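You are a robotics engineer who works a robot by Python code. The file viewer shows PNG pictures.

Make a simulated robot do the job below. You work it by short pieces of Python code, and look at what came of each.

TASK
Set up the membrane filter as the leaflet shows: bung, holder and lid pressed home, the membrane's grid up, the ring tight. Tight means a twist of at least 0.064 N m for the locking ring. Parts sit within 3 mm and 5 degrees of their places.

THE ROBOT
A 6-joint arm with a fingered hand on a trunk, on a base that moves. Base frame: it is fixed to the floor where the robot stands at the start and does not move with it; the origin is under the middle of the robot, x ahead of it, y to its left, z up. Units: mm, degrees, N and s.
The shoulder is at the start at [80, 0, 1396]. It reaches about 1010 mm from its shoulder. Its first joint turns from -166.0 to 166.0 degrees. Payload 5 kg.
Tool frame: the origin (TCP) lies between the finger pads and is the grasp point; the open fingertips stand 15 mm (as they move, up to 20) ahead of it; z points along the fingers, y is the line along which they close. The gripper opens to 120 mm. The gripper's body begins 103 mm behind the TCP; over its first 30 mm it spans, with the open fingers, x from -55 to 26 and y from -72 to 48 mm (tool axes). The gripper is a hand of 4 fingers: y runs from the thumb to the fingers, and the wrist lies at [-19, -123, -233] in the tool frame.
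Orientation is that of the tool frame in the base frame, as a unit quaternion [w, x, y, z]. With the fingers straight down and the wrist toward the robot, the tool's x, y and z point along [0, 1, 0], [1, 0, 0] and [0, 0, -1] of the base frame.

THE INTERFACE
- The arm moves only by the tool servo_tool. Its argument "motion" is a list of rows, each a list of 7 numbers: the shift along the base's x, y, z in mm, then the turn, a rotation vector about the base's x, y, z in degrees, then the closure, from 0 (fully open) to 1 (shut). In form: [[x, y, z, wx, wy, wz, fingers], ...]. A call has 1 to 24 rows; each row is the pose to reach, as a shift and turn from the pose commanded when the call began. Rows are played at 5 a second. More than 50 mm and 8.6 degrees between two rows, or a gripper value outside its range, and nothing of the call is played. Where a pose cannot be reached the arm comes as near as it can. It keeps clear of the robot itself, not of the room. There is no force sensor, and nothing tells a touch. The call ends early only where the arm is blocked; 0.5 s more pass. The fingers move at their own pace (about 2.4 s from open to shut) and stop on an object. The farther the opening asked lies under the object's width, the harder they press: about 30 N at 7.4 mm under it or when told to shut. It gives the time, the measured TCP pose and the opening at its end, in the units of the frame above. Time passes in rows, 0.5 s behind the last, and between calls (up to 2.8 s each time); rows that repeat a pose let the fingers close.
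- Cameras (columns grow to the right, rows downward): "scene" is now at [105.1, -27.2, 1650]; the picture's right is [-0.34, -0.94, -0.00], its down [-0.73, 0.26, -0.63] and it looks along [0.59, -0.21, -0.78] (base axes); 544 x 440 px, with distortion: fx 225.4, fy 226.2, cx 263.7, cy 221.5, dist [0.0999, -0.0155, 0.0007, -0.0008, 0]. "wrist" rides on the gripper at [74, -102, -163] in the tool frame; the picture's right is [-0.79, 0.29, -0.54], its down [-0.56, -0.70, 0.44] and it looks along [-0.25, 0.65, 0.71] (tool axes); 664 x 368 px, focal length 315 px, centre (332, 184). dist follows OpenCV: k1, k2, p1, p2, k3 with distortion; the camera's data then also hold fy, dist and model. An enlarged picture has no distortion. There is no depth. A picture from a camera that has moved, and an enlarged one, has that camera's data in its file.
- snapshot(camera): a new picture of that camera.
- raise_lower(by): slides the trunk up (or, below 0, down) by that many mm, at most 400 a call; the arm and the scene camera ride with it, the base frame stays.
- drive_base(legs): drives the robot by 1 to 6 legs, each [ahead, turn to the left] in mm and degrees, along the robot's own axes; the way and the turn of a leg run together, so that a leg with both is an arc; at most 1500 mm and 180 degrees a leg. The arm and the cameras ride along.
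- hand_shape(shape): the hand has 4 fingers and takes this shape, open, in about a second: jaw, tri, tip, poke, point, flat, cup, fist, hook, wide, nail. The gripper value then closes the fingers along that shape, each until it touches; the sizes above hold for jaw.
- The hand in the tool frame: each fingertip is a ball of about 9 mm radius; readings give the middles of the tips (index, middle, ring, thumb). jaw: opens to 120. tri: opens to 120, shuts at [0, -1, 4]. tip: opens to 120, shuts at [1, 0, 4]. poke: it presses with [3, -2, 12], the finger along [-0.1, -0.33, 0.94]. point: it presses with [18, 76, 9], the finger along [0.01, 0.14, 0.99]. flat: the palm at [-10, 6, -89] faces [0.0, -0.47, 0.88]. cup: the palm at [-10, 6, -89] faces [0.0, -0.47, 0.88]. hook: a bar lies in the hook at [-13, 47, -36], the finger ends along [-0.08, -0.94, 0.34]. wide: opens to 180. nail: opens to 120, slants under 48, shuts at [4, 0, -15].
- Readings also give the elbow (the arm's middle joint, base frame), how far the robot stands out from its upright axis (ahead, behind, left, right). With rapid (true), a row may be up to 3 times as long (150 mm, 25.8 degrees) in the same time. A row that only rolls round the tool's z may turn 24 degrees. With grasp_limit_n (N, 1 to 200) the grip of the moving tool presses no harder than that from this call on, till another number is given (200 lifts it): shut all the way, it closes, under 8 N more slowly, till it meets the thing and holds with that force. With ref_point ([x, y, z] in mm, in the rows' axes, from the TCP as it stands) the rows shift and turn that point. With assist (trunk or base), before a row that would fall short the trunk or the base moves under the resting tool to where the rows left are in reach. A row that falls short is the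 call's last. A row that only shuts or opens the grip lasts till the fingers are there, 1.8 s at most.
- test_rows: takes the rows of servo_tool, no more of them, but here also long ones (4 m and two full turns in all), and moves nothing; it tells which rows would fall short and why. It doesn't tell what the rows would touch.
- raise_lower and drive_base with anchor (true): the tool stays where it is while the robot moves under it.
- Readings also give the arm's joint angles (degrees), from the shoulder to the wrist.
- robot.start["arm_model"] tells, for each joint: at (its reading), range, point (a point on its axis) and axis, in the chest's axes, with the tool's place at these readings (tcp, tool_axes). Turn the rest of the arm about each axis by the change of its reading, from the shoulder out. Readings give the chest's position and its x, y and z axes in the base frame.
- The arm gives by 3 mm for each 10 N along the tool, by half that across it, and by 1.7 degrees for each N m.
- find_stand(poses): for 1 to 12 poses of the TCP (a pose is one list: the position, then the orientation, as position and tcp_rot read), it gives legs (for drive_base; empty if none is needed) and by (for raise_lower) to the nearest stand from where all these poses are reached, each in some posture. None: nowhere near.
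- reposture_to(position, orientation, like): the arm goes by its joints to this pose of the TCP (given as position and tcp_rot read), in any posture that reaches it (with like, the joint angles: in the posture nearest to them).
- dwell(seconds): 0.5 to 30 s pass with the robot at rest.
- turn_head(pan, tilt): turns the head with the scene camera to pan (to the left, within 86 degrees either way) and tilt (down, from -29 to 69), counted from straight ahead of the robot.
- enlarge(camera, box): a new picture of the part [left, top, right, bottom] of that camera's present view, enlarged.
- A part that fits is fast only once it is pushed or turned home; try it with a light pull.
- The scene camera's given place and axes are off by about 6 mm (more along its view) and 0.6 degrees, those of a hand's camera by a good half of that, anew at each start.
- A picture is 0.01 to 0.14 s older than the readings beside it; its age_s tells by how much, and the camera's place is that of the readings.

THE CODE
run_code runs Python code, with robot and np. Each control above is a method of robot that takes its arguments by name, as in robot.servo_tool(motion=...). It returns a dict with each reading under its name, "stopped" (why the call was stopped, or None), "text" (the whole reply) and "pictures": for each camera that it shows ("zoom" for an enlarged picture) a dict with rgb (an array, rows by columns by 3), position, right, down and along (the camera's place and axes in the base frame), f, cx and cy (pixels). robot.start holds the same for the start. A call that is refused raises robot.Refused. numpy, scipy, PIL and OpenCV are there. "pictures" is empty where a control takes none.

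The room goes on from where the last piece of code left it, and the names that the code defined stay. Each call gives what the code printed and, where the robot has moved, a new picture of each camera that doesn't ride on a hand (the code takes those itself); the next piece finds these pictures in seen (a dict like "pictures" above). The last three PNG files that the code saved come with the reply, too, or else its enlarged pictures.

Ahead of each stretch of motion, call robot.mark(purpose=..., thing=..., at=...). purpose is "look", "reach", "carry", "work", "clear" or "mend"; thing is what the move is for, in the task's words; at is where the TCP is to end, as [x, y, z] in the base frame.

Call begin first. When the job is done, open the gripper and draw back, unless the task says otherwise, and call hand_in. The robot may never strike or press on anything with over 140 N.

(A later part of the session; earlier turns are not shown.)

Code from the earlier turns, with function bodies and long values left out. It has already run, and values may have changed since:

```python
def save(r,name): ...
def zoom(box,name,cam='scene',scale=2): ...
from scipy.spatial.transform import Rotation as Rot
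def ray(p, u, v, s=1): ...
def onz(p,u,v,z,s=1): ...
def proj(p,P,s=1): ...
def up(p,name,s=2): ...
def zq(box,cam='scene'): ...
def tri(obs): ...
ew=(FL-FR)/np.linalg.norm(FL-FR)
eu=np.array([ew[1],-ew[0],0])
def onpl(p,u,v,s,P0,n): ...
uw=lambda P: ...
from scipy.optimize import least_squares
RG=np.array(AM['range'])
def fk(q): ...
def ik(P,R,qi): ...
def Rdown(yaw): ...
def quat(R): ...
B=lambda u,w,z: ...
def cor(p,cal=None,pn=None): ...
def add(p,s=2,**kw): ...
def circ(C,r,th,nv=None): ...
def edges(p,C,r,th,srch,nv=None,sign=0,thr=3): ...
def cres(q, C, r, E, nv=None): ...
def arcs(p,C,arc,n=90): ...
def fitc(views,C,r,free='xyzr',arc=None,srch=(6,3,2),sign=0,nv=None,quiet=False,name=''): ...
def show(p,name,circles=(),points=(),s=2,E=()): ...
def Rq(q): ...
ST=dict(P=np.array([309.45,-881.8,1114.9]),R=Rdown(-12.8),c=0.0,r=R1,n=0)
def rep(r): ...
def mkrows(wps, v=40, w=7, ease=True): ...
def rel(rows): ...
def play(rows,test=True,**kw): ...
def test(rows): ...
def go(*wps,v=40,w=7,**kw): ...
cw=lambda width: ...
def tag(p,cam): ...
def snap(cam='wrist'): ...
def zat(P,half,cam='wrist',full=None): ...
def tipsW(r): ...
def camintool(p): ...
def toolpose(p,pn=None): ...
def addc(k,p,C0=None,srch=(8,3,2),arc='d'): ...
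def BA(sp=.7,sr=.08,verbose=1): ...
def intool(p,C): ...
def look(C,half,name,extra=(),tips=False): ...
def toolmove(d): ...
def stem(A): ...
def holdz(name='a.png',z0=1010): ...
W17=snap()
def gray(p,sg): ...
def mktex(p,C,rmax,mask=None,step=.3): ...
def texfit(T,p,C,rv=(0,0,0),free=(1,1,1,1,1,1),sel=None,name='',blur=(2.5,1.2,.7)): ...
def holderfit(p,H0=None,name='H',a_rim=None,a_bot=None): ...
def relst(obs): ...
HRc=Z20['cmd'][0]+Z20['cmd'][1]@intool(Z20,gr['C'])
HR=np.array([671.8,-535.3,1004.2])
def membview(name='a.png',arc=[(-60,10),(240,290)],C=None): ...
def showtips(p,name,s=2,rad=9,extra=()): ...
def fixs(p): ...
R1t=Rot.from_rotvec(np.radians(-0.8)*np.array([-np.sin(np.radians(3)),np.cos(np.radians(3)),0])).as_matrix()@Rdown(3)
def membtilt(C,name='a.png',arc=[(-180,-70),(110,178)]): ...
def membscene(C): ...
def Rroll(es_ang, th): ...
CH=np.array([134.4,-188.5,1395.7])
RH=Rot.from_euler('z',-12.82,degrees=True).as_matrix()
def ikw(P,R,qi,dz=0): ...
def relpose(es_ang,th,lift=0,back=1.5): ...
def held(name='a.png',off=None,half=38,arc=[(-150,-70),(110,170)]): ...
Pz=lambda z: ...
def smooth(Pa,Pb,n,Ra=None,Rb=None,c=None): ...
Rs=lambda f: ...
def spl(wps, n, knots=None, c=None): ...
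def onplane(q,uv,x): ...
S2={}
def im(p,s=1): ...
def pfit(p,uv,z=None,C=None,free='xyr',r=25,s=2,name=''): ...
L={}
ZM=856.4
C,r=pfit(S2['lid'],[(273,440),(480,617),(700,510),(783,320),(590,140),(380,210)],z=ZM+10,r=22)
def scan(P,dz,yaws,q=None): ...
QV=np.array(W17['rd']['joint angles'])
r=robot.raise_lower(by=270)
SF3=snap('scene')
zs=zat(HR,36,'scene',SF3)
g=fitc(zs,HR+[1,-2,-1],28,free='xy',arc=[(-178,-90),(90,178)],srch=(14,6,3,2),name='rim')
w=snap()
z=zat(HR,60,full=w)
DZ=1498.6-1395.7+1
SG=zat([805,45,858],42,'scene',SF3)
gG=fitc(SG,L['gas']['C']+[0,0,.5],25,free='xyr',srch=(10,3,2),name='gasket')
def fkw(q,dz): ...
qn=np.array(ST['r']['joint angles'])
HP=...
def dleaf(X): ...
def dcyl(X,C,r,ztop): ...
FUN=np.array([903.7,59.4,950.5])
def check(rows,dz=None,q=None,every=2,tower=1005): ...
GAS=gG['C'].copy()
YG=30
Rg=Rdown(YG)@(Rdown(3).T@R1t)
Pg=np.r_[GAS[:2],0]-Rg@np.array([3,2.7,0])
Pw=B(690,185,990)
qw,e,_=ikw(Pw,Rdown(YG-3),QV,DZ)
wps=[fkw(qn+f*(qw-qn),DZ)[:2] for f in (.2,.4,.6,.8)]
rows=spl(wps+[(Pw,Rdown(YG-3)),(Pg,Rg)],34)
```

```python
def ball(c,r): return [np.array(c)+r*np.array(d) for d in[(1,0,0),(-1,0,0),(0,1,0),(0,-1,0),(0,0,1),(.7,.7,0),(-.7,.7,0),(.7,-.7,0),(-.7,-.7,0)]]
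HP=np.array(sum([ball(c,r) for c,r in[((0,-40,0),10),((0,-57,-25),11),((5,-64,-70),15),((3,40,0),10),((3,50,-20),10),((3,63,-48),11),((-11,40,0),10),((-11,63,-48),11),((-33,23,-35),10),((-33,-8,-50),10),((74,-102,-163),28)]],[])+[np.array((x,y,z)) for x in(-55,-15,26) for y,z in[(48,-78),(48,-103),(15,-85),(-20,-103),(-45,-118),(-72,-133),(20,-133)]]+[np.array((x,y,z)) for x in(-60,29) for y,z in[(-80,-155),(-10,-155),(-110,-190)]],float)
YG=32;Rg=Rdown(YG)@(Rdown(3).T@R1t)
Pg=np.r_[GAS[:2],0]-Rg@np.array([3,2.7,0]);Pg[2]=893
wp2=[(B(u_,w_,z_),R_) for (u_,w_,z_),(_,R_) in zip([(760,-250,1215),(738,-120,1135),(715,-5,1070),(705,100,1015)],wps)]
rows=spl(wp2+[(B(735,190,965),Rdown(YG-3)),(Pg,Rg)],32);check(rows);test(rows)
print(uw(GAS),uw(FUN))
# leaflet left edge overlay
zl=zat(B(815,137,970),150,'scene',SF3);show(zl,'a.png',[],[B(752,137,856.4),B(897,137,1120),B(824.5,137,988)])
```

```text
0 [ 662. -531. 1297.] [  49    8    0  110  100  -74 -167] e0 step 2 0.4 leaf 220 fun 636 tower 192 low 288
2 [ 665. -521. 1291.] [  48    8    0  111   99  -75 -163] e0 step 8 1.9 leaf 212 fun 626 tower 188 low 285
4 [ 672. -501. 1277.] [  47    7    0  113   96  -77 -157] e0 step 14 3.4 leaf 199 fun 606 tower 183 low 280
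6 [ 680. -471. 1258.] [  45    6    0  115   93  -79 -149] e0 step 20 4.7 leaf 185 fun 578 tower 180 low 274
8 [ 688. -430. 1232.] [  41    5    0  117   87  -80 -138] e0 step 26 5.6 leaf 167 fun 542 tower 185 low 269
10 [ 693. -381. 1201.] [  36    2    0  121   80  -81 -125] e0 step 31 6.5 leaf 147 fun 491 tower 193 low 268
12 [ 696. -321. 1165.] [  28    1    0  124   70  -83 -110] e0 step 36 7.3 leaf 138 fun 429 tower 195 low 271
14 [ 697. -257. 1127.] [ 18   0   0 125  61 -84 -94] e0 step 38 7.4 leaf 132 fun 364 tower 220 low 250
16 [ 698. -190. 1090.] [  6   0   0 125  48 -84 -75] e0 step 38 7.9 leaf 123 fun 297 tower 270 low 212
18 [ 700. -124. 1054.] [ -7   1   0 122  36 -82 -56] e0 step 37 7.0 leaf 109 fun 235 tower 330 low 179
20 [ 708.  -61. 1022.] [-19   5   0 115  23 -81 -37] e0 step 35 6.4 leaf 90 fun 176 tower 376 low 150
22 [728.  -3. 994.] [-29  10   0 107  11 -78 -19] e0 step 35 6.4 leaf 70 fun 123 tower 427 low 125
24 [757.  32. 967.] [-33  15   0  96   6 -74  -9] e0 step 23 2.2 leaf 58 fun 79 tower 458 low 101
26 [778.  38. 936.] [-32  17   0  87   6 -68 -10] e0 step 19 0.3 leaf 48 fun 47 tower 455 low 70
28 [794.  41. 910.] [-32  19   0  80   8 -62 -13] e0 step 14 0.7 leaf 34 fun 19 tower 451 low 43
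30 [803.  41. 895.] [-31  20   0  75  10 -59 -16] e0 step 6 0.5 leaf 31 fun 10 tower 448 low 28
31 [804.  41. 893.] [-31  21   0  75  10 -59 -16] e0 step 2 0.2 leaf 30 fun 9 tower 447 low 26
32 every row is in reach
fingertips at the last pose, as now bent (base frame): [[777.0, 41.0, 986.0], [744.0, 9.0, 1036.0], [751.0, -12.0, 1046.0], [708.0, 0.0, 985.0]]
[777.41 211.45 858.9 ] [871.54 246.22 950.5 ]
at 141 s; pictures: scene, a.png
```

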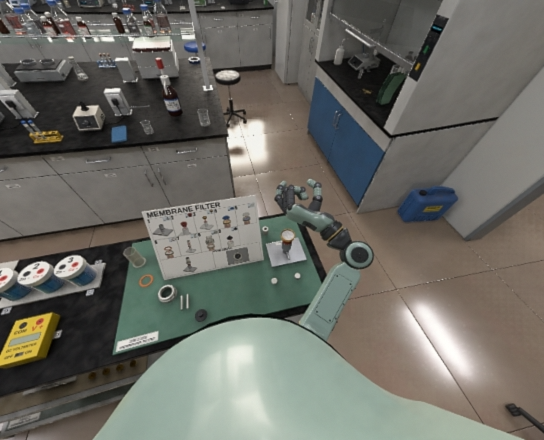

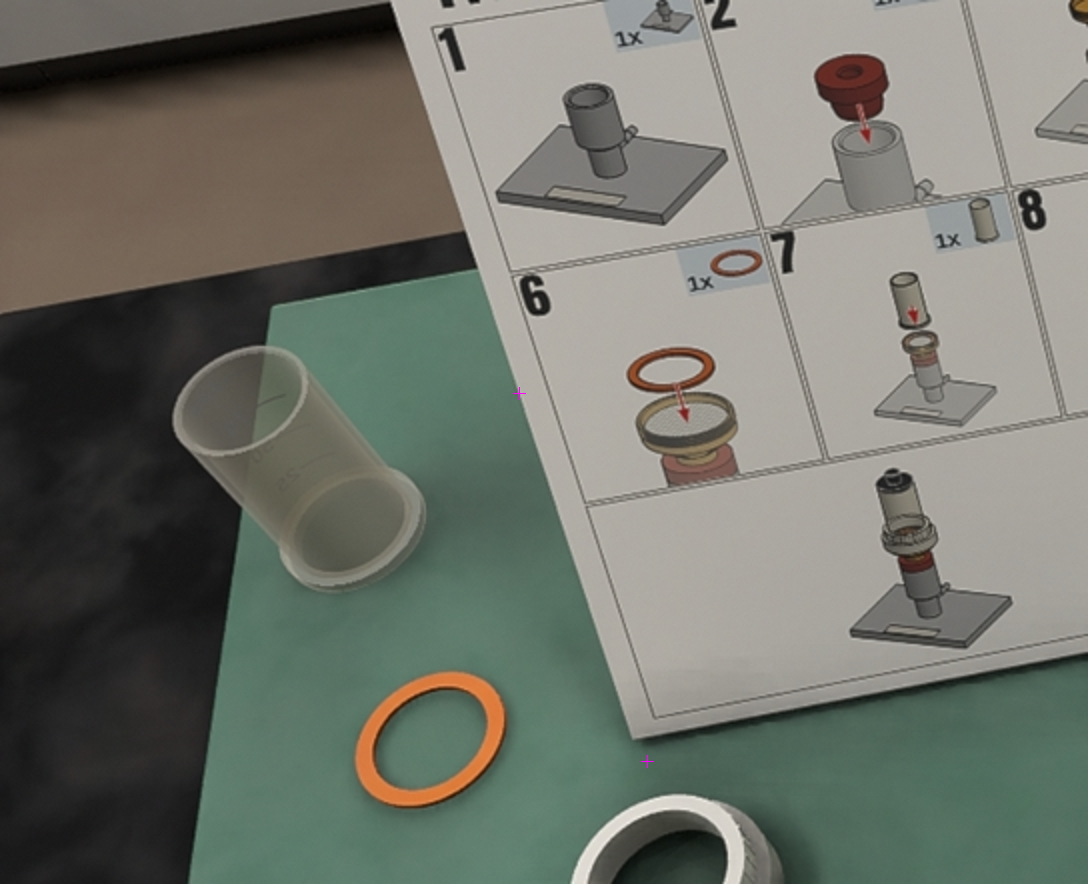

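```python
from scipy.interpolate import PchipInterpolator as PI
def flow(wps,n=None,v=46,w=8,ramp=3,c=None,ramp2=None):
    Ps=[ST['P']]+[np.array(a[0],float) for a in wps];Rv=[np.zeros(3)]+[Rot.from_matrix((Rdown(a[1]) if np.isscalar(a[1]) else a[1])@ST['R'].T).as_rotvec() for a in wps]
    L_=[max(np.linalg.norm(Ps[i+1]-Ps[i])/v,np.degrees(np.linalg.norm(Rv[i+1]-Rv[i]))/w) for i in range(len(wps))];k=np.r_[0,np.cumsum(L_)]/sum(L_)
    f=PI(k,np.c_[Ps,Rv]);s=np.linspace(0,1,400);x=f(s);Rr=Rot.from_rotvec(x[:,3:])
    d=np.maximum(np.linalg.norm(np.diff(x[:,:3],axis=0),axis=1)/v,np.degrees((Rr[1:]*Rr[:-1].inv()).magnitude())/w);S=np.r_[0,np.cumsum(d)]
    ramp2=ramp if ramp2 is None else ramp2
    def prof(n): i=np.arange(n)+.5;return np.minimum(1,np.minimum(i/ramp,(n-i)/ramp2))
    if n is None:
        n=2
        while prof(n).sum()<S[-1]: n+=1
    st=prof(n);ss=np.interp(np.cumsum(st)/st.sum()*S[-1],S,s);out=[]
    for i,a in enumerate(ss):
        y=f(a);cc=ST['c'] if c is None else (c((i+1)/n) if callable(c) else c);out.append((y[:3],Rot.from_rotvec(y[3:]).as_matrix()@ST['R'],cc))
    return out
rows=flow(wp2+[(B(735,190,965),Rdown(YG-3)),(Pg,Rg)],ramp=2.5,ramp2=4,c=cw(58));print(len(rows));check(rows,every=6)
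if len(rows)<=24:
    robot.mark(purpose='reach',thing='gasket',at=[float(Pg[0]),float(Pg[1]),850.])
    play(rows)
    W51=snap();Z51=zat(GAS,48,full=W51);g=fitc(Z51,GAS,25,free='xy',srch=(14,5,2),name='gasket');show(Z51,'a.png',[g])
    im(W51,2).save('b.png')
    show(zat(B(810,210,920),120,'scene'),'c.png')
```

```text
23
0 [ 663. -528. 1295.] [  49    8    0  111  100  -75 -165] e0 step 6 1.5 leaf 217 fun 632 tower 191 low 287
6 [ 693. -369. 1194.] [  34    2    0  122   78  -82 -122] e0 step 37 7.6 leaf 145 fun 479 tower 191 low 268
12 [ 698. -174. 1081.] [  3   0   0 124  45 -83 -71] e0 step 38 7.6 leaf 120 fun 282 tower 284 low 204
18 [757.  32. 967.] [-33  15   0  96   6 -74  -9] e0 step 43 5.4 leaf 58 fun 78 tower 458 low 100
22 [804.  41. 893.] [-31  21   0  75  10 -59 -16] e0 step 5 0.5 leaf 30 fun 9 tower 447 low 26
t 146.0 stop None | pos [805.2  41.2 893.2] err [1.51 0.19 0.2 ] roterr [-0.19  0.16 -0.31] w 58.0
   tips [[1.2, 38.1, -6.5], [-11.9, -4.3, -56.0], [-33.3, -7.3, -65.7], [0.0, -38.6, -8.1]] q [-31.4, 20.7, 0.0, 74.6, 9.3, -58.8, -15.3] chest z 1498.7
gasket C [805.91  46.05 858.9 ] dia 50.00 tilt  n 80 mad 0.18
at 146 s; pictures: scene, a.png, b.png, c.png
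```

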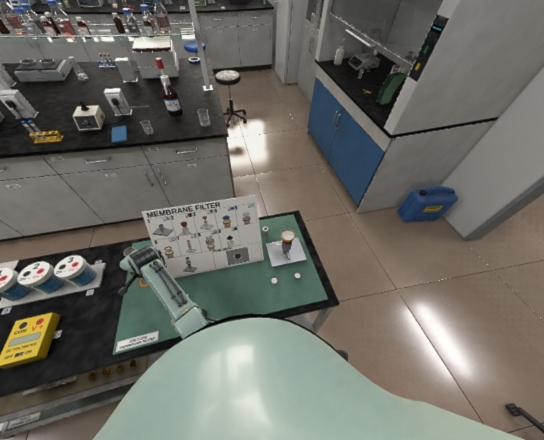

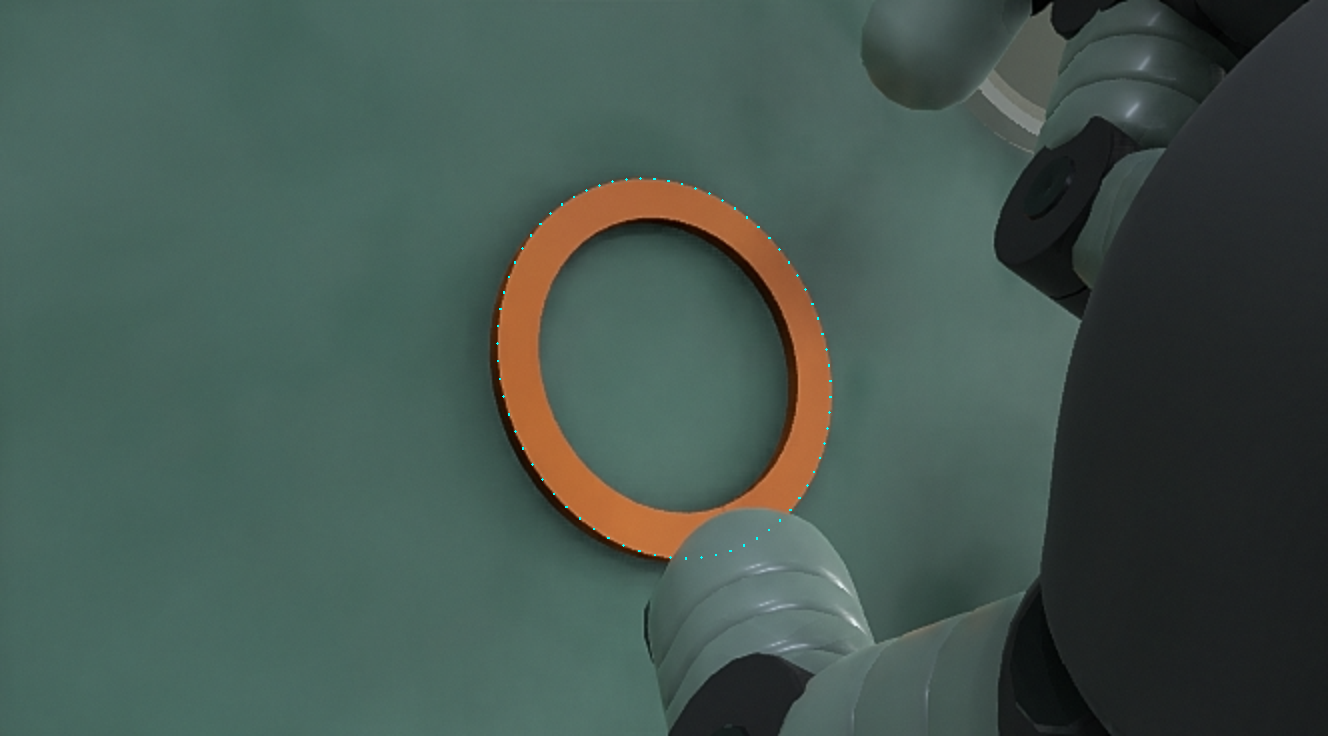

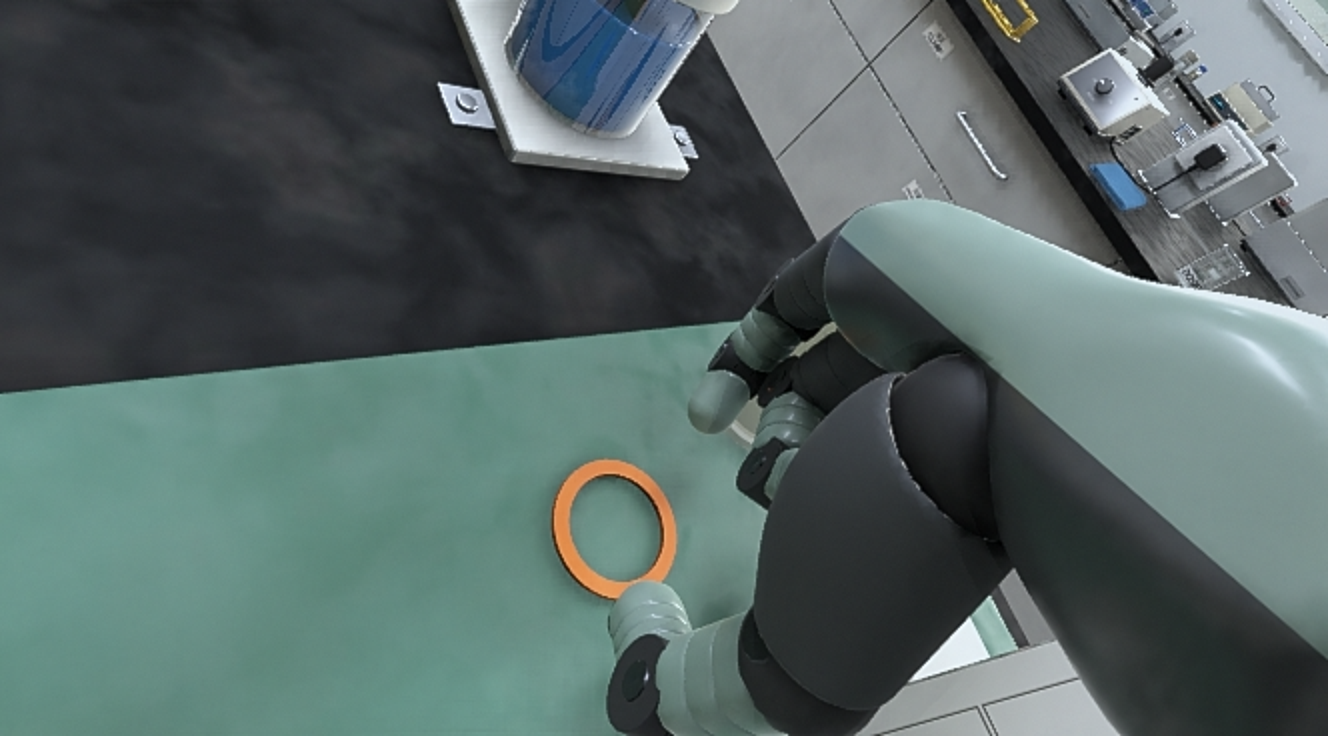

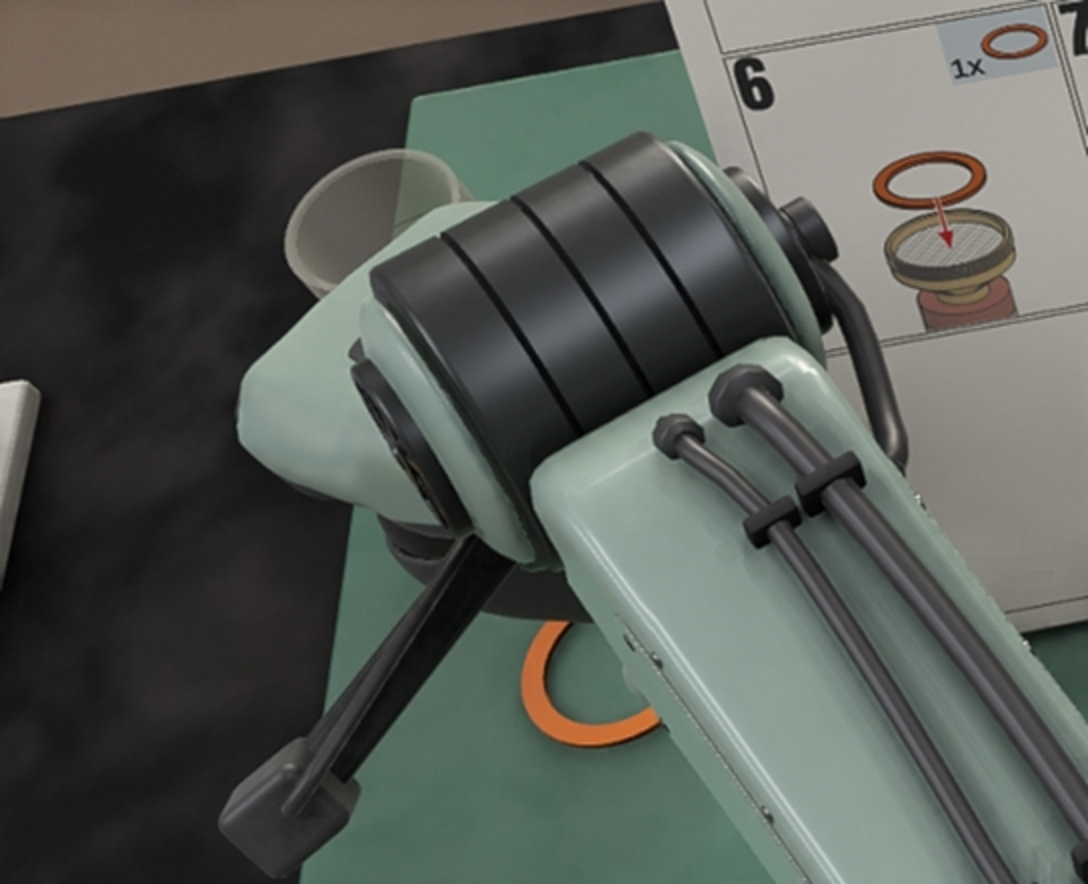

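```python
g=fitc(Z51,g['C'],25,free='xyz',srch=(3,2),name='gasket');gi=fitc(Z51,g['C'],19.5,free='xyz',srch=(3,2),name='inner')
P,R=toolpose(W51);print('in tool',intool(W51,g['C']),'toolpose-cmd',P-ST['P'])
Gc=g['C']-(P-ST['P']);print(Gc)
Pe=Gc-Rg@np.array([3,2.6,0]);Pe[2]=Gc[2]-2.5-4.9+3.5;print(Pe)
rows=smooth(ST['P'],Pe,5);rows=[(p_,R_,cw(x)) for (p_,R_,_),x in zip(rows,(53,49,48,48,48))]
play(rows)
W52=snap();Z52=zat(g['C'],42,full=W52);g=fitc(Z52,g['C'],25,free='xyz',srch=(8,3,2),name='gasket');showtips(Z52,'a.png',[g]) if False else show(Z52,'a.png',[g])
print('in tool',intool(W52,g['C']),toolpose(W52)[0]-ST['P'])
```

```text
gasket C [805.65  46.05 859.32] dia 50.00 tilt  n 80 mad 0.06
inner C [806.25  46.   858.38] dia 39.00 tilt  n 90 mad 0.08
in tool [ 2.36  2.46 33.19] toolpose-cmd [ 0.81  1.62 -0.51]
[804.84  44.44 859.83]
[804.22  40.51 855.93]
t 147.5 stop None | pos [804.7  42.1 857.8] err [0.48 1.59 1.87] roterr [-0.14  0.   -0.31] w 50.7
   tips [[2.3, 33.0, -13.3], [-11.9, -4.3, -56.0], [-33.3, -7.3, -65.7], [2.1, -34.0, -14.3]] q [-31.3, 21.0, 0.0, 68.0, 10.1, -52.4, -16.8] chest z 1498.7
gasket C [804.64  46.9  860.54] dia 50.00 tilt  n 79 mad 0.07
in tool [ 3.18  3.92 -3.56] [-1.2   1.64  1.  ]
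at 147 s; pictures: scene, a.png
```

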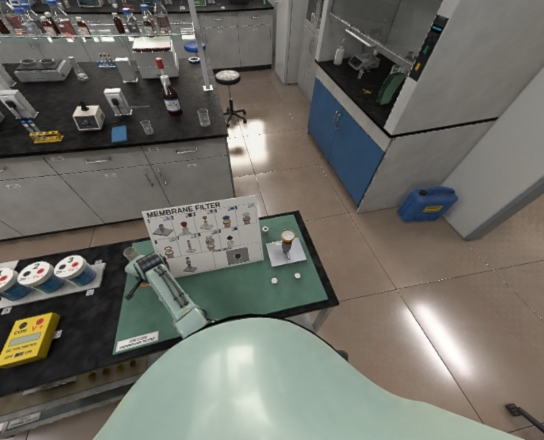

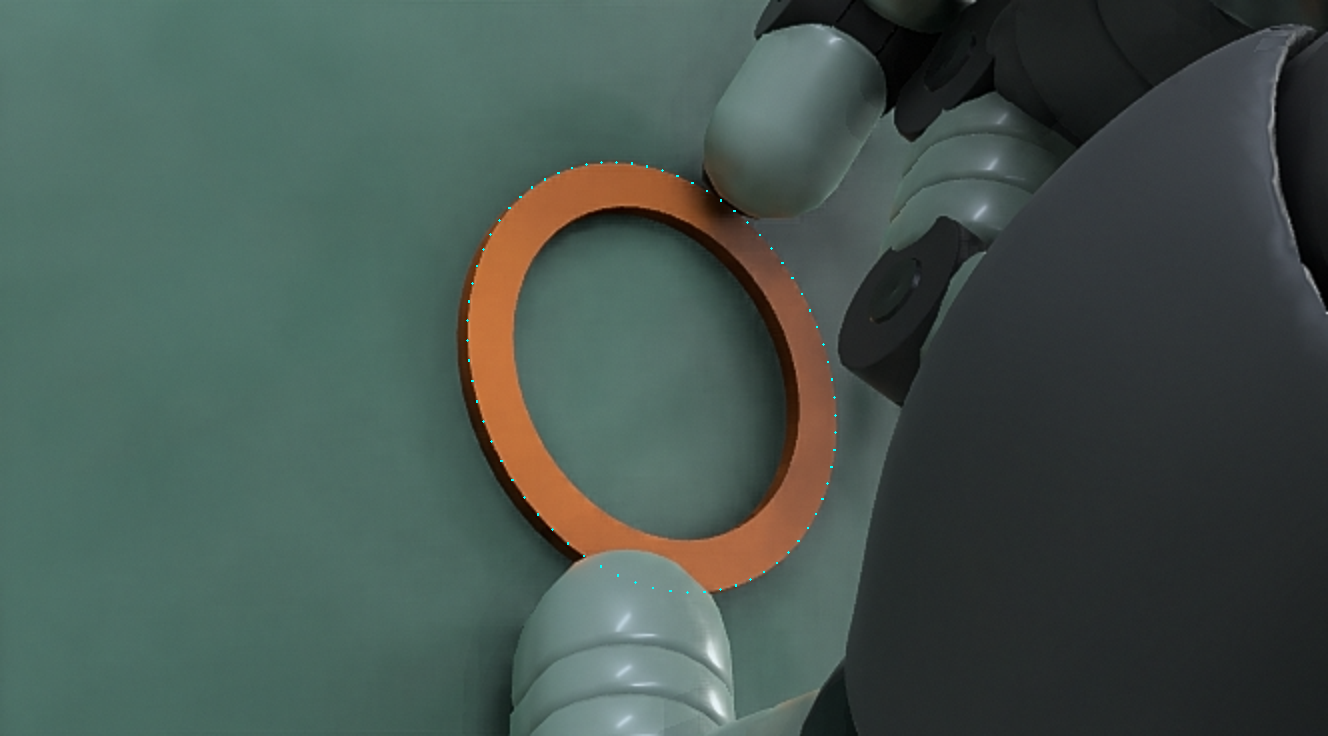

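```python
Pe=toolmove([0.1,1.2,0]);Pe[2]=849.9
play([(ST['P']+(Pe-ST['P'])*[1,1,.55],Rg,cw(48)),(Pe,Rg,cw(48)),(Pe,Rg,cw(48)),(Pe,Rg,cw(30)),(Pe,Rg,cw(30))],grasp_limit_n=4)
def gasview(C,name='a.png',half=42):
    w=snap();z=zat(C,half,full=w);g=fitc(z,C,19.5,free='xy',srch=(8,3),quiet=True,sign=0);g=fitc(z,g['C'],25,free='xyzt',srch=(5,3,2),name='gasket');show(z,name,[g])
    print('in tool',intool(w,g['C']),'lag',toolpose(w)[0]-ST['P']);return w,z,g
W53,Z53,g=gasview(g['C'])
```

```text
t 149.1 stop None | pos [806.   42.7 853.1] err [0.81 1.46 3.2 ] roterr [ 0.1  -0.27  0.1 ] w 41.9
   tips [[2.7, 30.2, -14.7], [-11.9, -4.7, -58.6], [-32.8, -8.2, -68.1], [1.8, -30.8, -16.6]] q [-31.2, 21.4, 0.0, 66.5, 10.7, -51.1, -17.7] chest z 1498.7
gasket C [805.27  46.52 859.94] dia 50.00 tilt [0.63 0.17] n 75 mad 0.07
in tool [ 3.79  1.68 -7.86] lag [0.78 1.25 2.15]
at 149 s; pictures: scene, a.png
```

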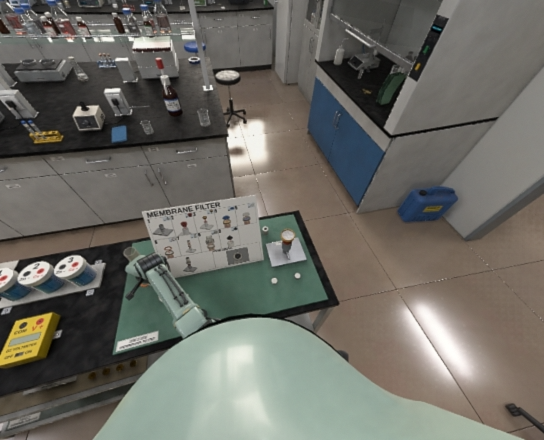

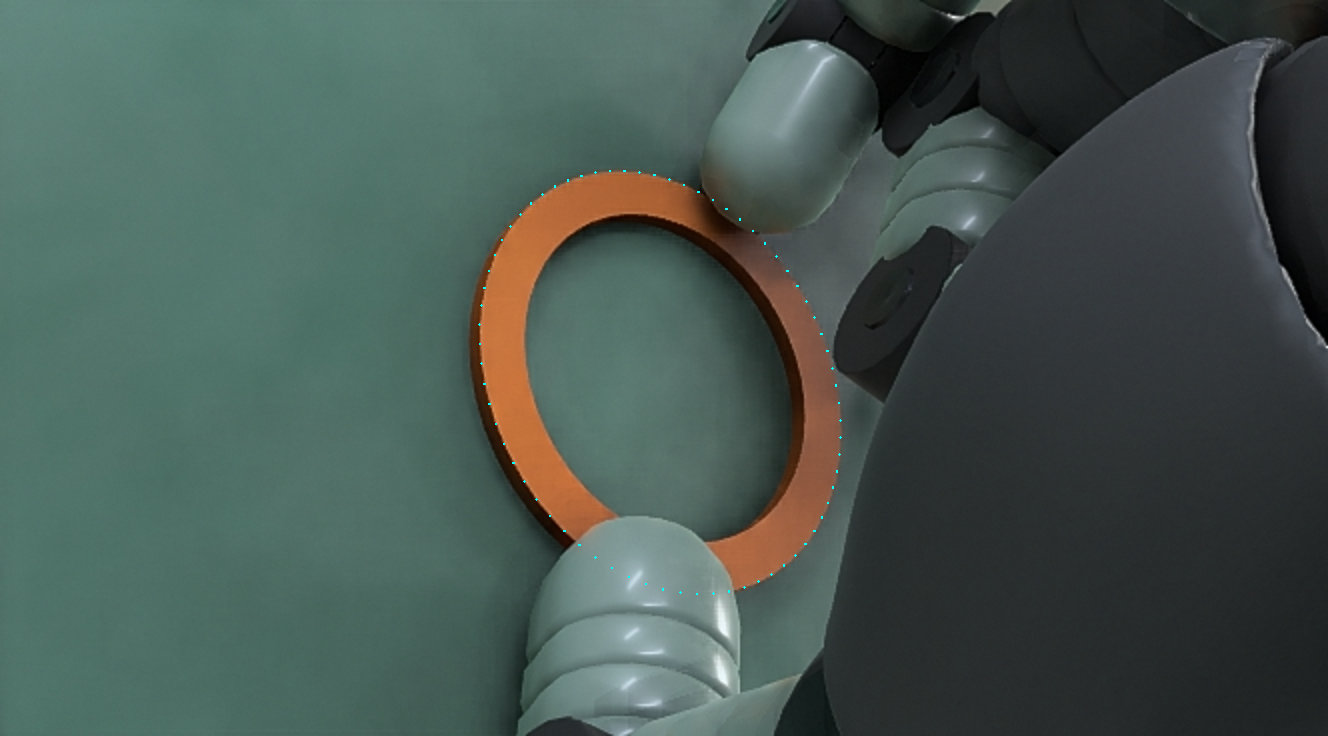

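```python
GO=intool(W53,g['C'])
robot.mark(purpose='carry',thing='gasket',at=[672.,-538.,1001.])
play(smooth(ST['P'],ST['P']+[-3,-1,22],5))
P,R=toolpose(snap());W54,Z54,g=gasview(P+R@GO)
```

```text
t 150.6 stop None | pos [801.6  41.3 871.2] err [-0.59  1.06 -0.7 ] roterr [-0.05 -0.06  0.26] w 41.5
   tips [[3.2, 31.3, -14.9], [-11.0, -4.5, -64.7], [-33.3, -5.8, -74.0], [1.5, -30.8, -17.5]] q [-31.3, 20.2, 0.0, 71.6, 10.1, -55.2, -16.8] chest z 1498.7
gasket C [800.85  45.96 878.9 ] dia 50.00 tilt [1.87 0.51] n 75 mad 0.08
in tool [ 3.69  2.53 -7.75] lag [-1.42  1.3  -0.77]
at 151 s; pictures: scene, a.png
```

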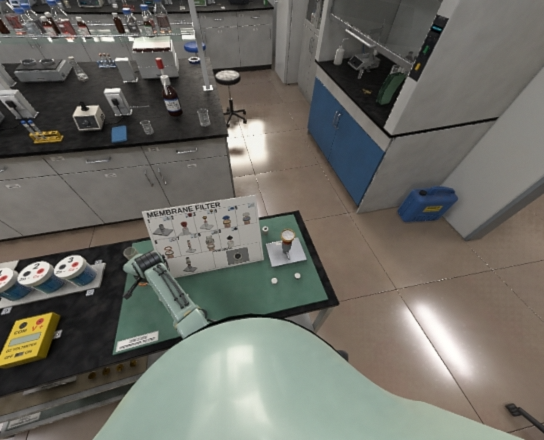

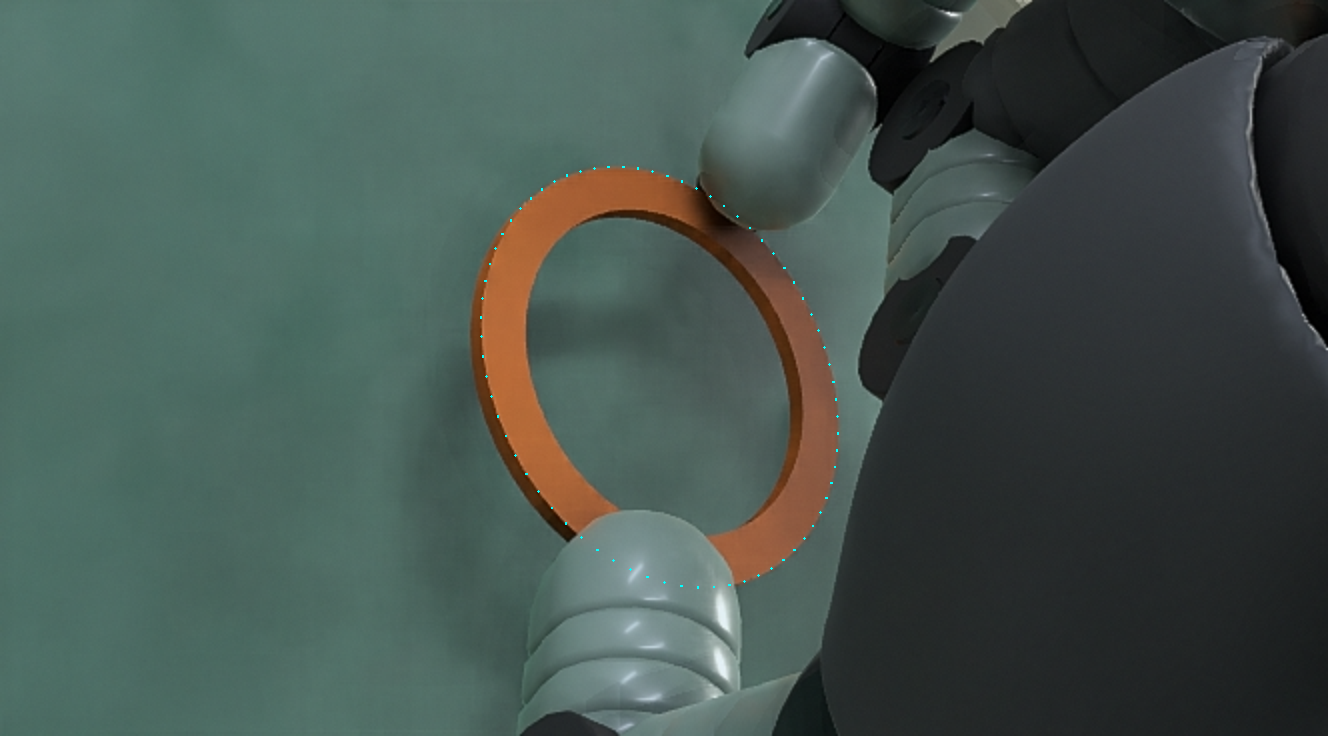

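```python
GO=intool(W54,g['C']);GN=toolpose(W54)[1].T@(g['nv']/np.linalg.norm(g['nv']));print(GO,GN)
TIL=Rdown(3).T@R1t
rows=flow([(B(742,185,900),Rdown(30)@TIL),(B(705,100,916),Rdown(24)@TIL),(B(692,-70,935),Rdown(14)@TIL)],n=22,ramp=7);check(rows,every=4)
play(rows)
P,R=toolpose(snap());W55,Z55,g=gasview(P+R@GO)
```

```text
[ 3.69  2.53 -7.75] [-0.01  0.05 -1.  ]
0 [801.  40. 873.] [-31  20   0  72  10 -55 -17] e0 step 2 0.0 leaf 23 fun 11 tower 443 low 6
4 [774.  32. 895.] [-32  16   0  82   8 -61 -14] e0 step 14 0.6 leaf 30 fun 39 tower 436 low 28
8 [723. -24. 912.] [-28   6   0  98   7 -67 -11] e0 step 21 1.3 leaf 21 fun 104 tower 391 low 45
12 [ 689. -100.  924.] [-20  -1   0 108   9 -70 -14] e0 step 21 1.3 leaf 40 fun 176 tower 330 low 57
16 [ 668. -175.  932.] [ -9  -5   0 113  13 -73 -20] e0 step 17 0.9 leaf 48 fun 247 tower 270 low 65
20 [ 662. -211.  935.] [ -4  -5   0 114  15 -74 -23] e0 step 5 0.2 leaf 47 fun 280 tower 238 low 68
21 [ 662. -213.  935.] [ -3  -5   0 114  15 -74 -23] e0 step 2 0.1 leaf 47 fun 281 tower 236 low 68
t 155.4 stop None | pos [ 661.2 -210.9  932.9] err [-1.07  1.62 -2.1 ] roterr [-0.02  0.06  0.06] w 41.0
   tips [[3.6, 29.9, -14.8], [-10.7, -3.5, -65.7], [-33.3, -5.8, -74.0], [3.7, -31.2, -15.9]] q [-3.5, -5.1, 0.0, 114.2, 14.6, -74.3, -23.0] chest z 1498.7
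gasket C [ 662.79 -206.62  940.29] dia 50.00 tilt [ 1.85 -1.87] n 69 mad 0.11
in tool [ 4.14  1.96 -7.11] lag [-0.29  1.41 -1.84]
at 155 s; pictures: scene, a.png
```

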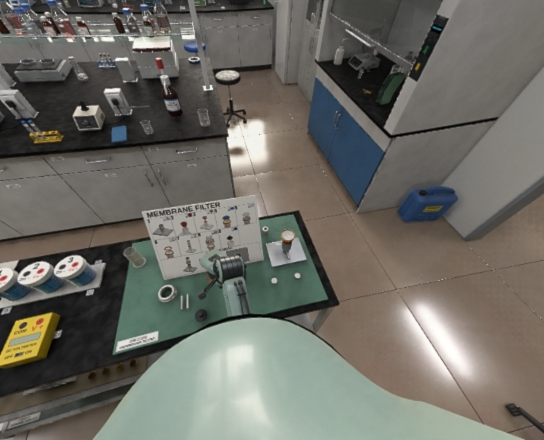

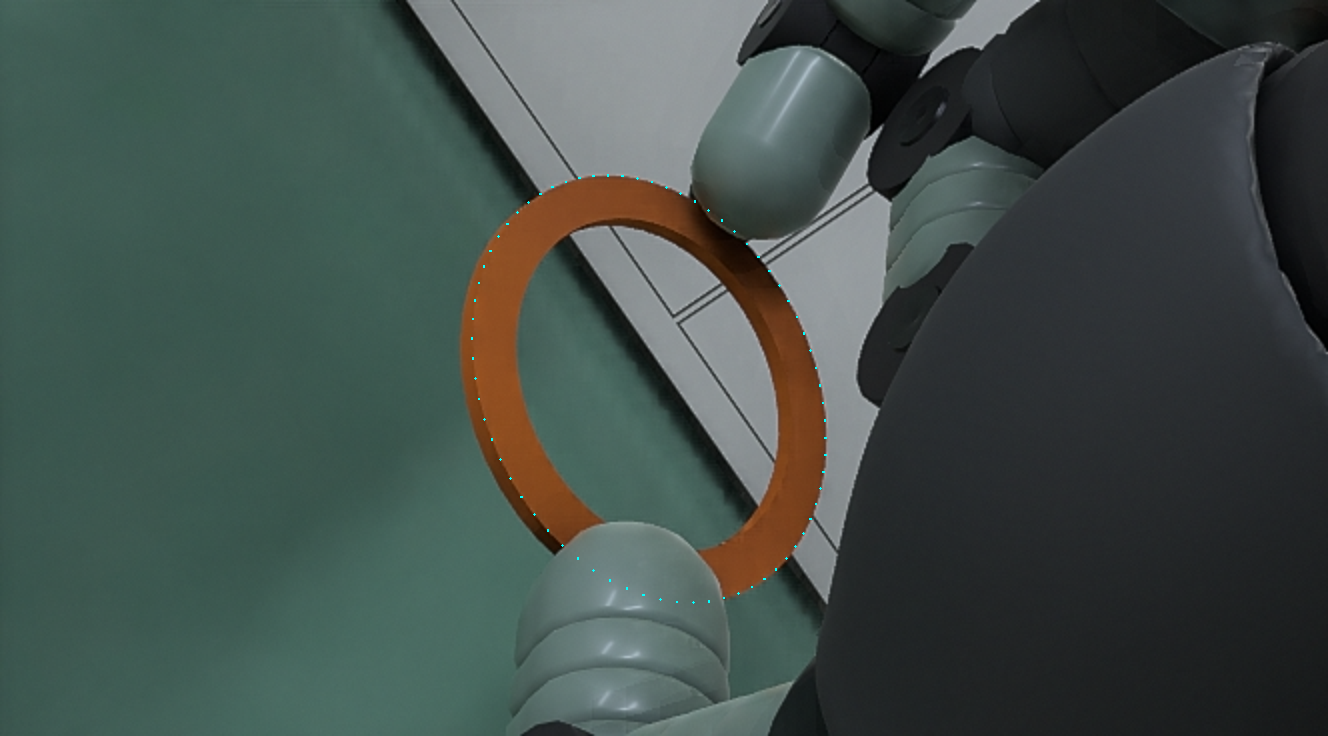

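```python
def level(R,nt):
    n=R@nt;n=n*np.sign(n[2]);ax=np.cross(n,[0,0,1.]);return Rot.from_rotvec(ax/np.linalg.norm(ax)*np.arcsin(np.linalg.norm(ax))).as_matrix()@R
GO=intool(W55,g['C']);GN=toolpose(W55)[1].T@(g['nv']/np.linalg.norm(g['nv']));print(GO,GN)
Rt=level(Rdown(3),GN);Pe=HRc+[0,0,2.5+9]-Rt@GO;print(Pe)
rows=flow([(B(700,-200,985),Rdown(9)@TIL),(B(735,-320,1022),Rt),(Pe,Rt)],n=20,ramp=6,ramp2=8);check(rows,every=3)
play(rows)
P,R=toolpose(snap());W56,Z56,g=gasview(P+R@GO)
```

```text
[ 4.14  1.96 -7.11] [-0.04  0.03 -1.  ]
[ 671.33 -540.09 1008.96]
0 [ 662. -215.  936.] [ -3  -5   0 114  15 -75 -23] e0 step 2 0.1 leaf 48 fun 284 tower 235 low 69
3 [ 654. -245.  949.] [  2  -5   0 116  17 -78 -26] e0 step 16 0.5 leaf 54 fun 315 tower 209 low 82
6 [ 644. -311.  974.] [ 12  -2   0 118  21 -84 -32] e0 step 27 1.0 leaf 63 fun 382 tower 153 low 107
9 [ 645. -386. 1002.] [ 22   3   0 117  23 -89 -35] e0 step 27 1.7 leaf 62 fun 457 tower 86 low 135
12 [ 652. -462. 1022.] [ 29   9   0 113  25 -91 -38] e0 step 25 0.7 leaf 60 fun 529 tower 34 low 154
15 [ 664. -515. 1016.] [ 33  15   0 104  27 -89 -42] e0 step 15 0.0 leaf 72 fun 574 tower 5 low 148
18 [ 671. -539. 1009.] [ 34  17   0  99  27 -88 -45] e0 step 5 0.0 leaf 85 fun 591 tower 4 low 142
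19 [ 671. -540. 1009.] [ 34  17   0  99  27 -87 -45] e0 step 2 0.0 leaf 86 fun 593 tower 3 low 141
t 159.7 stop None | pos [ 671.  -538.5 1006.9] err [-0.33  1.59 -2.06] roterr [0.23 0.13 0.16] w 40.9
   tips [[3.6, 29.9, -14.8], [-10.7, -3.5, -65.7], [-33.3, -5.8, -74.0], [3.7, -31.2, -15.9]] q [34.0, 17.4, 0.0, 98.8, 27.5, -87.7, -44.7] chest z 1498.7
gasket C [ 671.39 -535.06 1014.76] dia 50.00 tilt [-0.09 -0.49] n 63 mad 0.07
in tool [ 4.11  2.08 -6.94] lag [-1.54  0.57 -1.04]
at 160 s; pictures: scene, a.png
```

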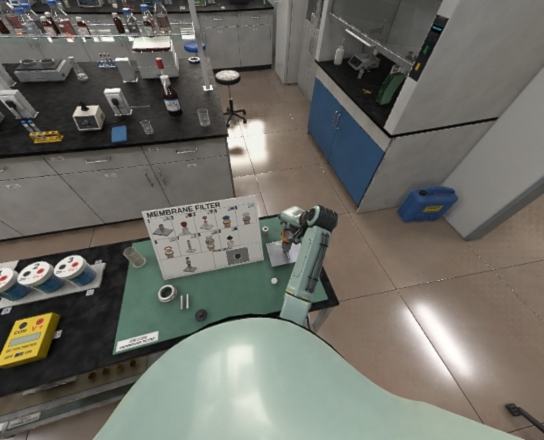

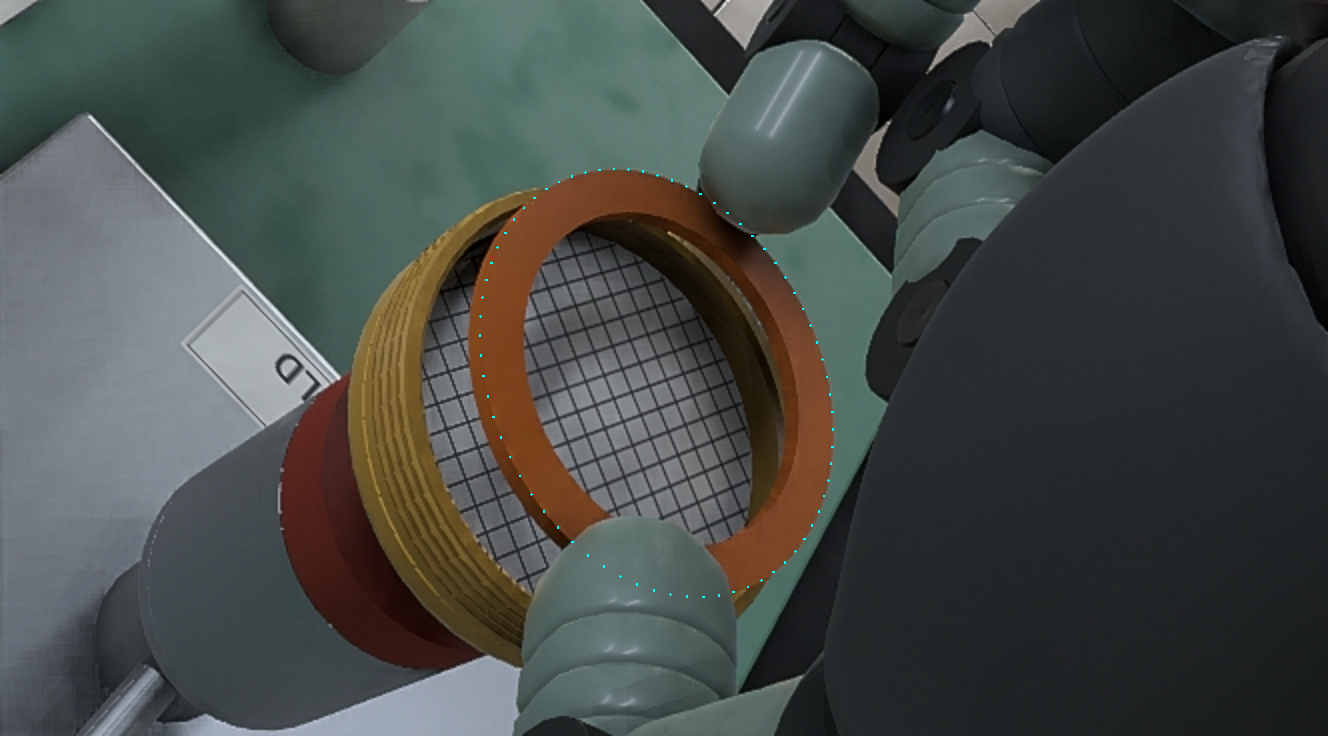

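```python
def multifit(p,H0,spec,free='xyz',srch=(6,3,2),name='',pr=True):
    # spec: (dz,r,arc) circles on one upright axis
    x=np.array(H0,float);m=np.array([k in free for k in 'xyz']);q=cor(p)
    for sr in srch:
        Es=[edges(p,x+[0,0,dz],r,arcs(p,x+[0,0,dz],arc),sr) for dz,r,arc in spec]
        def res(y):
            a=x.copy();a[m]=y;return [cres(q,a+[0,0,dz],r,E) if len(E) else np.zeros(0) for (dz,r,_),E in zip(spec,Es)]
        s=least_squares(lambda y:np.concatenate(res(y)),x[m],loss='cauchy',f_scale=.5);x[m]=s.x
    if pr: print(name,x,[(len(a),round(float(np.median(a)),2),round(float(np.median(abs(a))),2)) for a in res(x[m]) if len(a)])
    return x
Hh=holderfit(Z56)
for sp in [(-14,28,[(-75,25)]),(0,25.3,[(-85,20)]),(-6,25,[(-178,-140),(130,178)]),(-35.3,21,[(-60,50)]),(-47.4,21,[(-60,50)]),(0,28,[(-112,-88)])]:
    gg=fitc(Z56,Hh+[0,0,sp[0]],sp[1],free='z',arc=sp[2],srch=(4,2),name=str(sp[:2]));print('    dz',gg['C'][2]-Hh[2])
show(Z56,'a.png',[(Hh+[0,0,-14],28),(Hh,28),(Hh,25.3),(Hh-[0,0,6],25),(Hh-[0,0,47.4],21)])
print('gasket - holder',g['C']-Hh)
```

```text
H bottom C [ 670.85 -535.45  990.2 ] dia 56.00 tilt  n 21 mad 0.06
H rim C [ 669.18 -534.2  1004.2 ] dia 56.00 tilt  n 6 mad 0.23
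H [ 670.83 -535.46] mad 0.14
(-14, 28) C [ 670.83 -535.46  990.18] dia 56.00 tilt  n 26 mad 0.09
    dz -14.016122954863249
(0, 25.3) C [ 670.83 -535.46 1002.64] dia 50.60 tilt  n 22 mad 0.54
    dz -1.5616213771311322
(-6, 25) C [ 670.83 -535.46  998.49] dia 50.00 tilt  n 23 mad 0.16
    dz -5.710056207192338
(-35.3, 21) C [ 670.83 -535.46  969.48] dia 42.00 tilt  n 27 mad 0.28
    dz -34.7240084309866
(-47.4, 21) C [ 670.83 -535.46  957.22] dia 42.00 tilt  n 26 mad 0.30
    dz -46.97916662341015
(0, 28) C [ 670.83 -535.46 1003.62] dia 56.00 tilt  n 5 mad 0.36
    dz -0.5815911312207618
gasket - holder [ 0.56  0.4  10.56]
at 160 s; pictures: a.png
```

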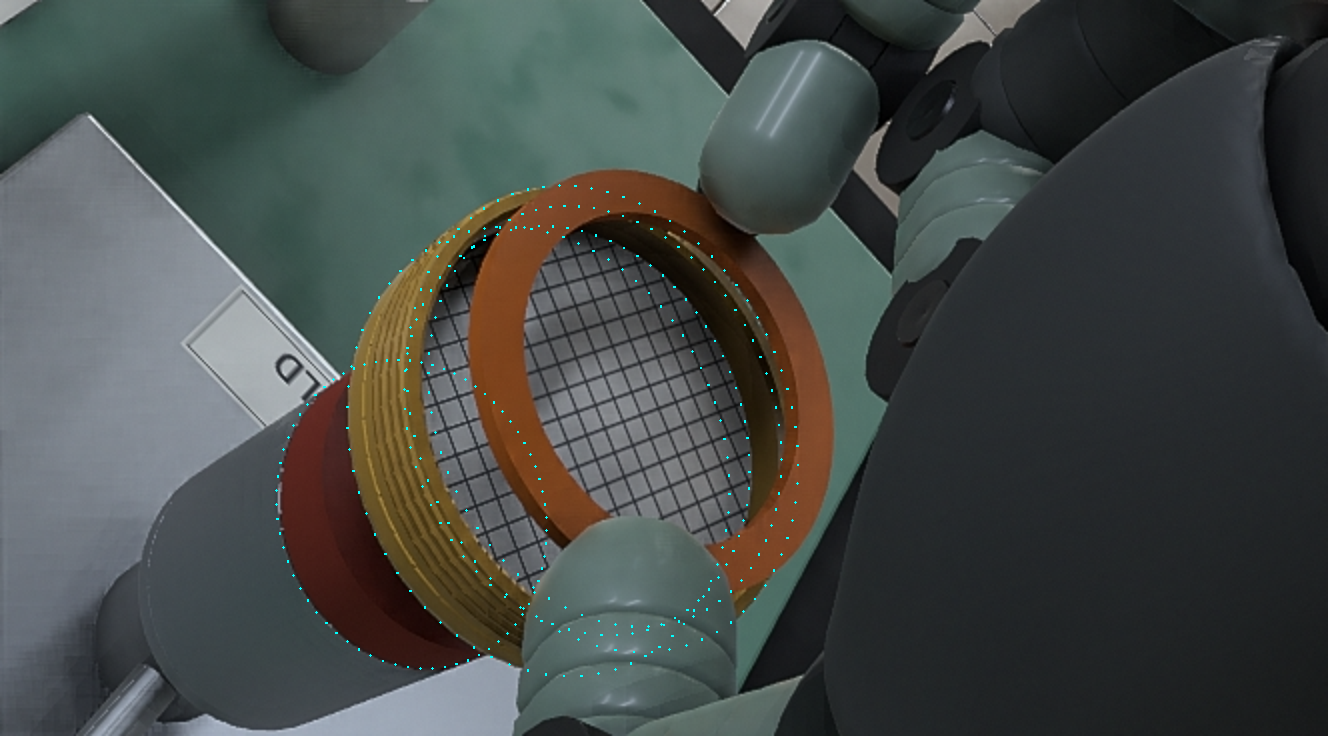

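```python
Pe=ST['P']+[-.5,-.4,-7.2]
play(smooth(ST['P'],Pe,3))
P,R=toolpose(snap());W57,Z57,g=gasview(P+R@GO)
SPEC=[(-14,28,[(-75,25)]),(-5.7,25,[(-178,-140),(130,178)]),(-35,21,[(-60,50)]),(-47.1,21,[(-60,50)])]
Hh=multifit(Z57,Hh,SPEC,free='xy',name='holder');Hh3=multifit(Z57,Hh,SPEC,free='xyz',name='holder')
print('gasket - holder',g['C']-Hh,g['C']-Hh3);show(Z57,'a.png',[(Hh+[0,0,-14],28),(Hh,28)])
```

```text
t 160.8 stop None | pos [ 671.  -540.4  999.8] err [ 0.17  0.09 -1.96] roterr [0.23 0.13 0.24] w 40.9
   tips [[3.6, 29.9, -14.8], [-10.7, -3.5, -65.7], [-33.3, -5.8, -74.0], [3.7, -31.2, -15.9]] q [34.2, 17.0, 0.0, 98.1, 27.5, -86.8, -45.4] chest z 1498.7
gasket C [ 670.48 -535.25 1007.44] dia 50.00 tilt [ 0.18 -0.44] n 69 mad 0.08
in tool [ 4.26  1.89 -7.25] lag [-1.76  0.6  -1.45]
holder [ 670.83 -535.15 1004.2 ] [(26, -0.39, 0.39), (14, -0.62, 0.94), (24, 0.44, 0.44), (28, -0.1, 0.19)]
holder [ 670.4  -534.85 1005.1 ] [(26, -0.46, 0.46), (15, -0.0, 0.43), (25, 0.48, 0.48), (27, 0.01, 0.15)]
gasket - holder [-0.36 -0.1   3.24] [ 0.08 -0.4   2.35]
at 161 s; pictures: scene, a.png
```

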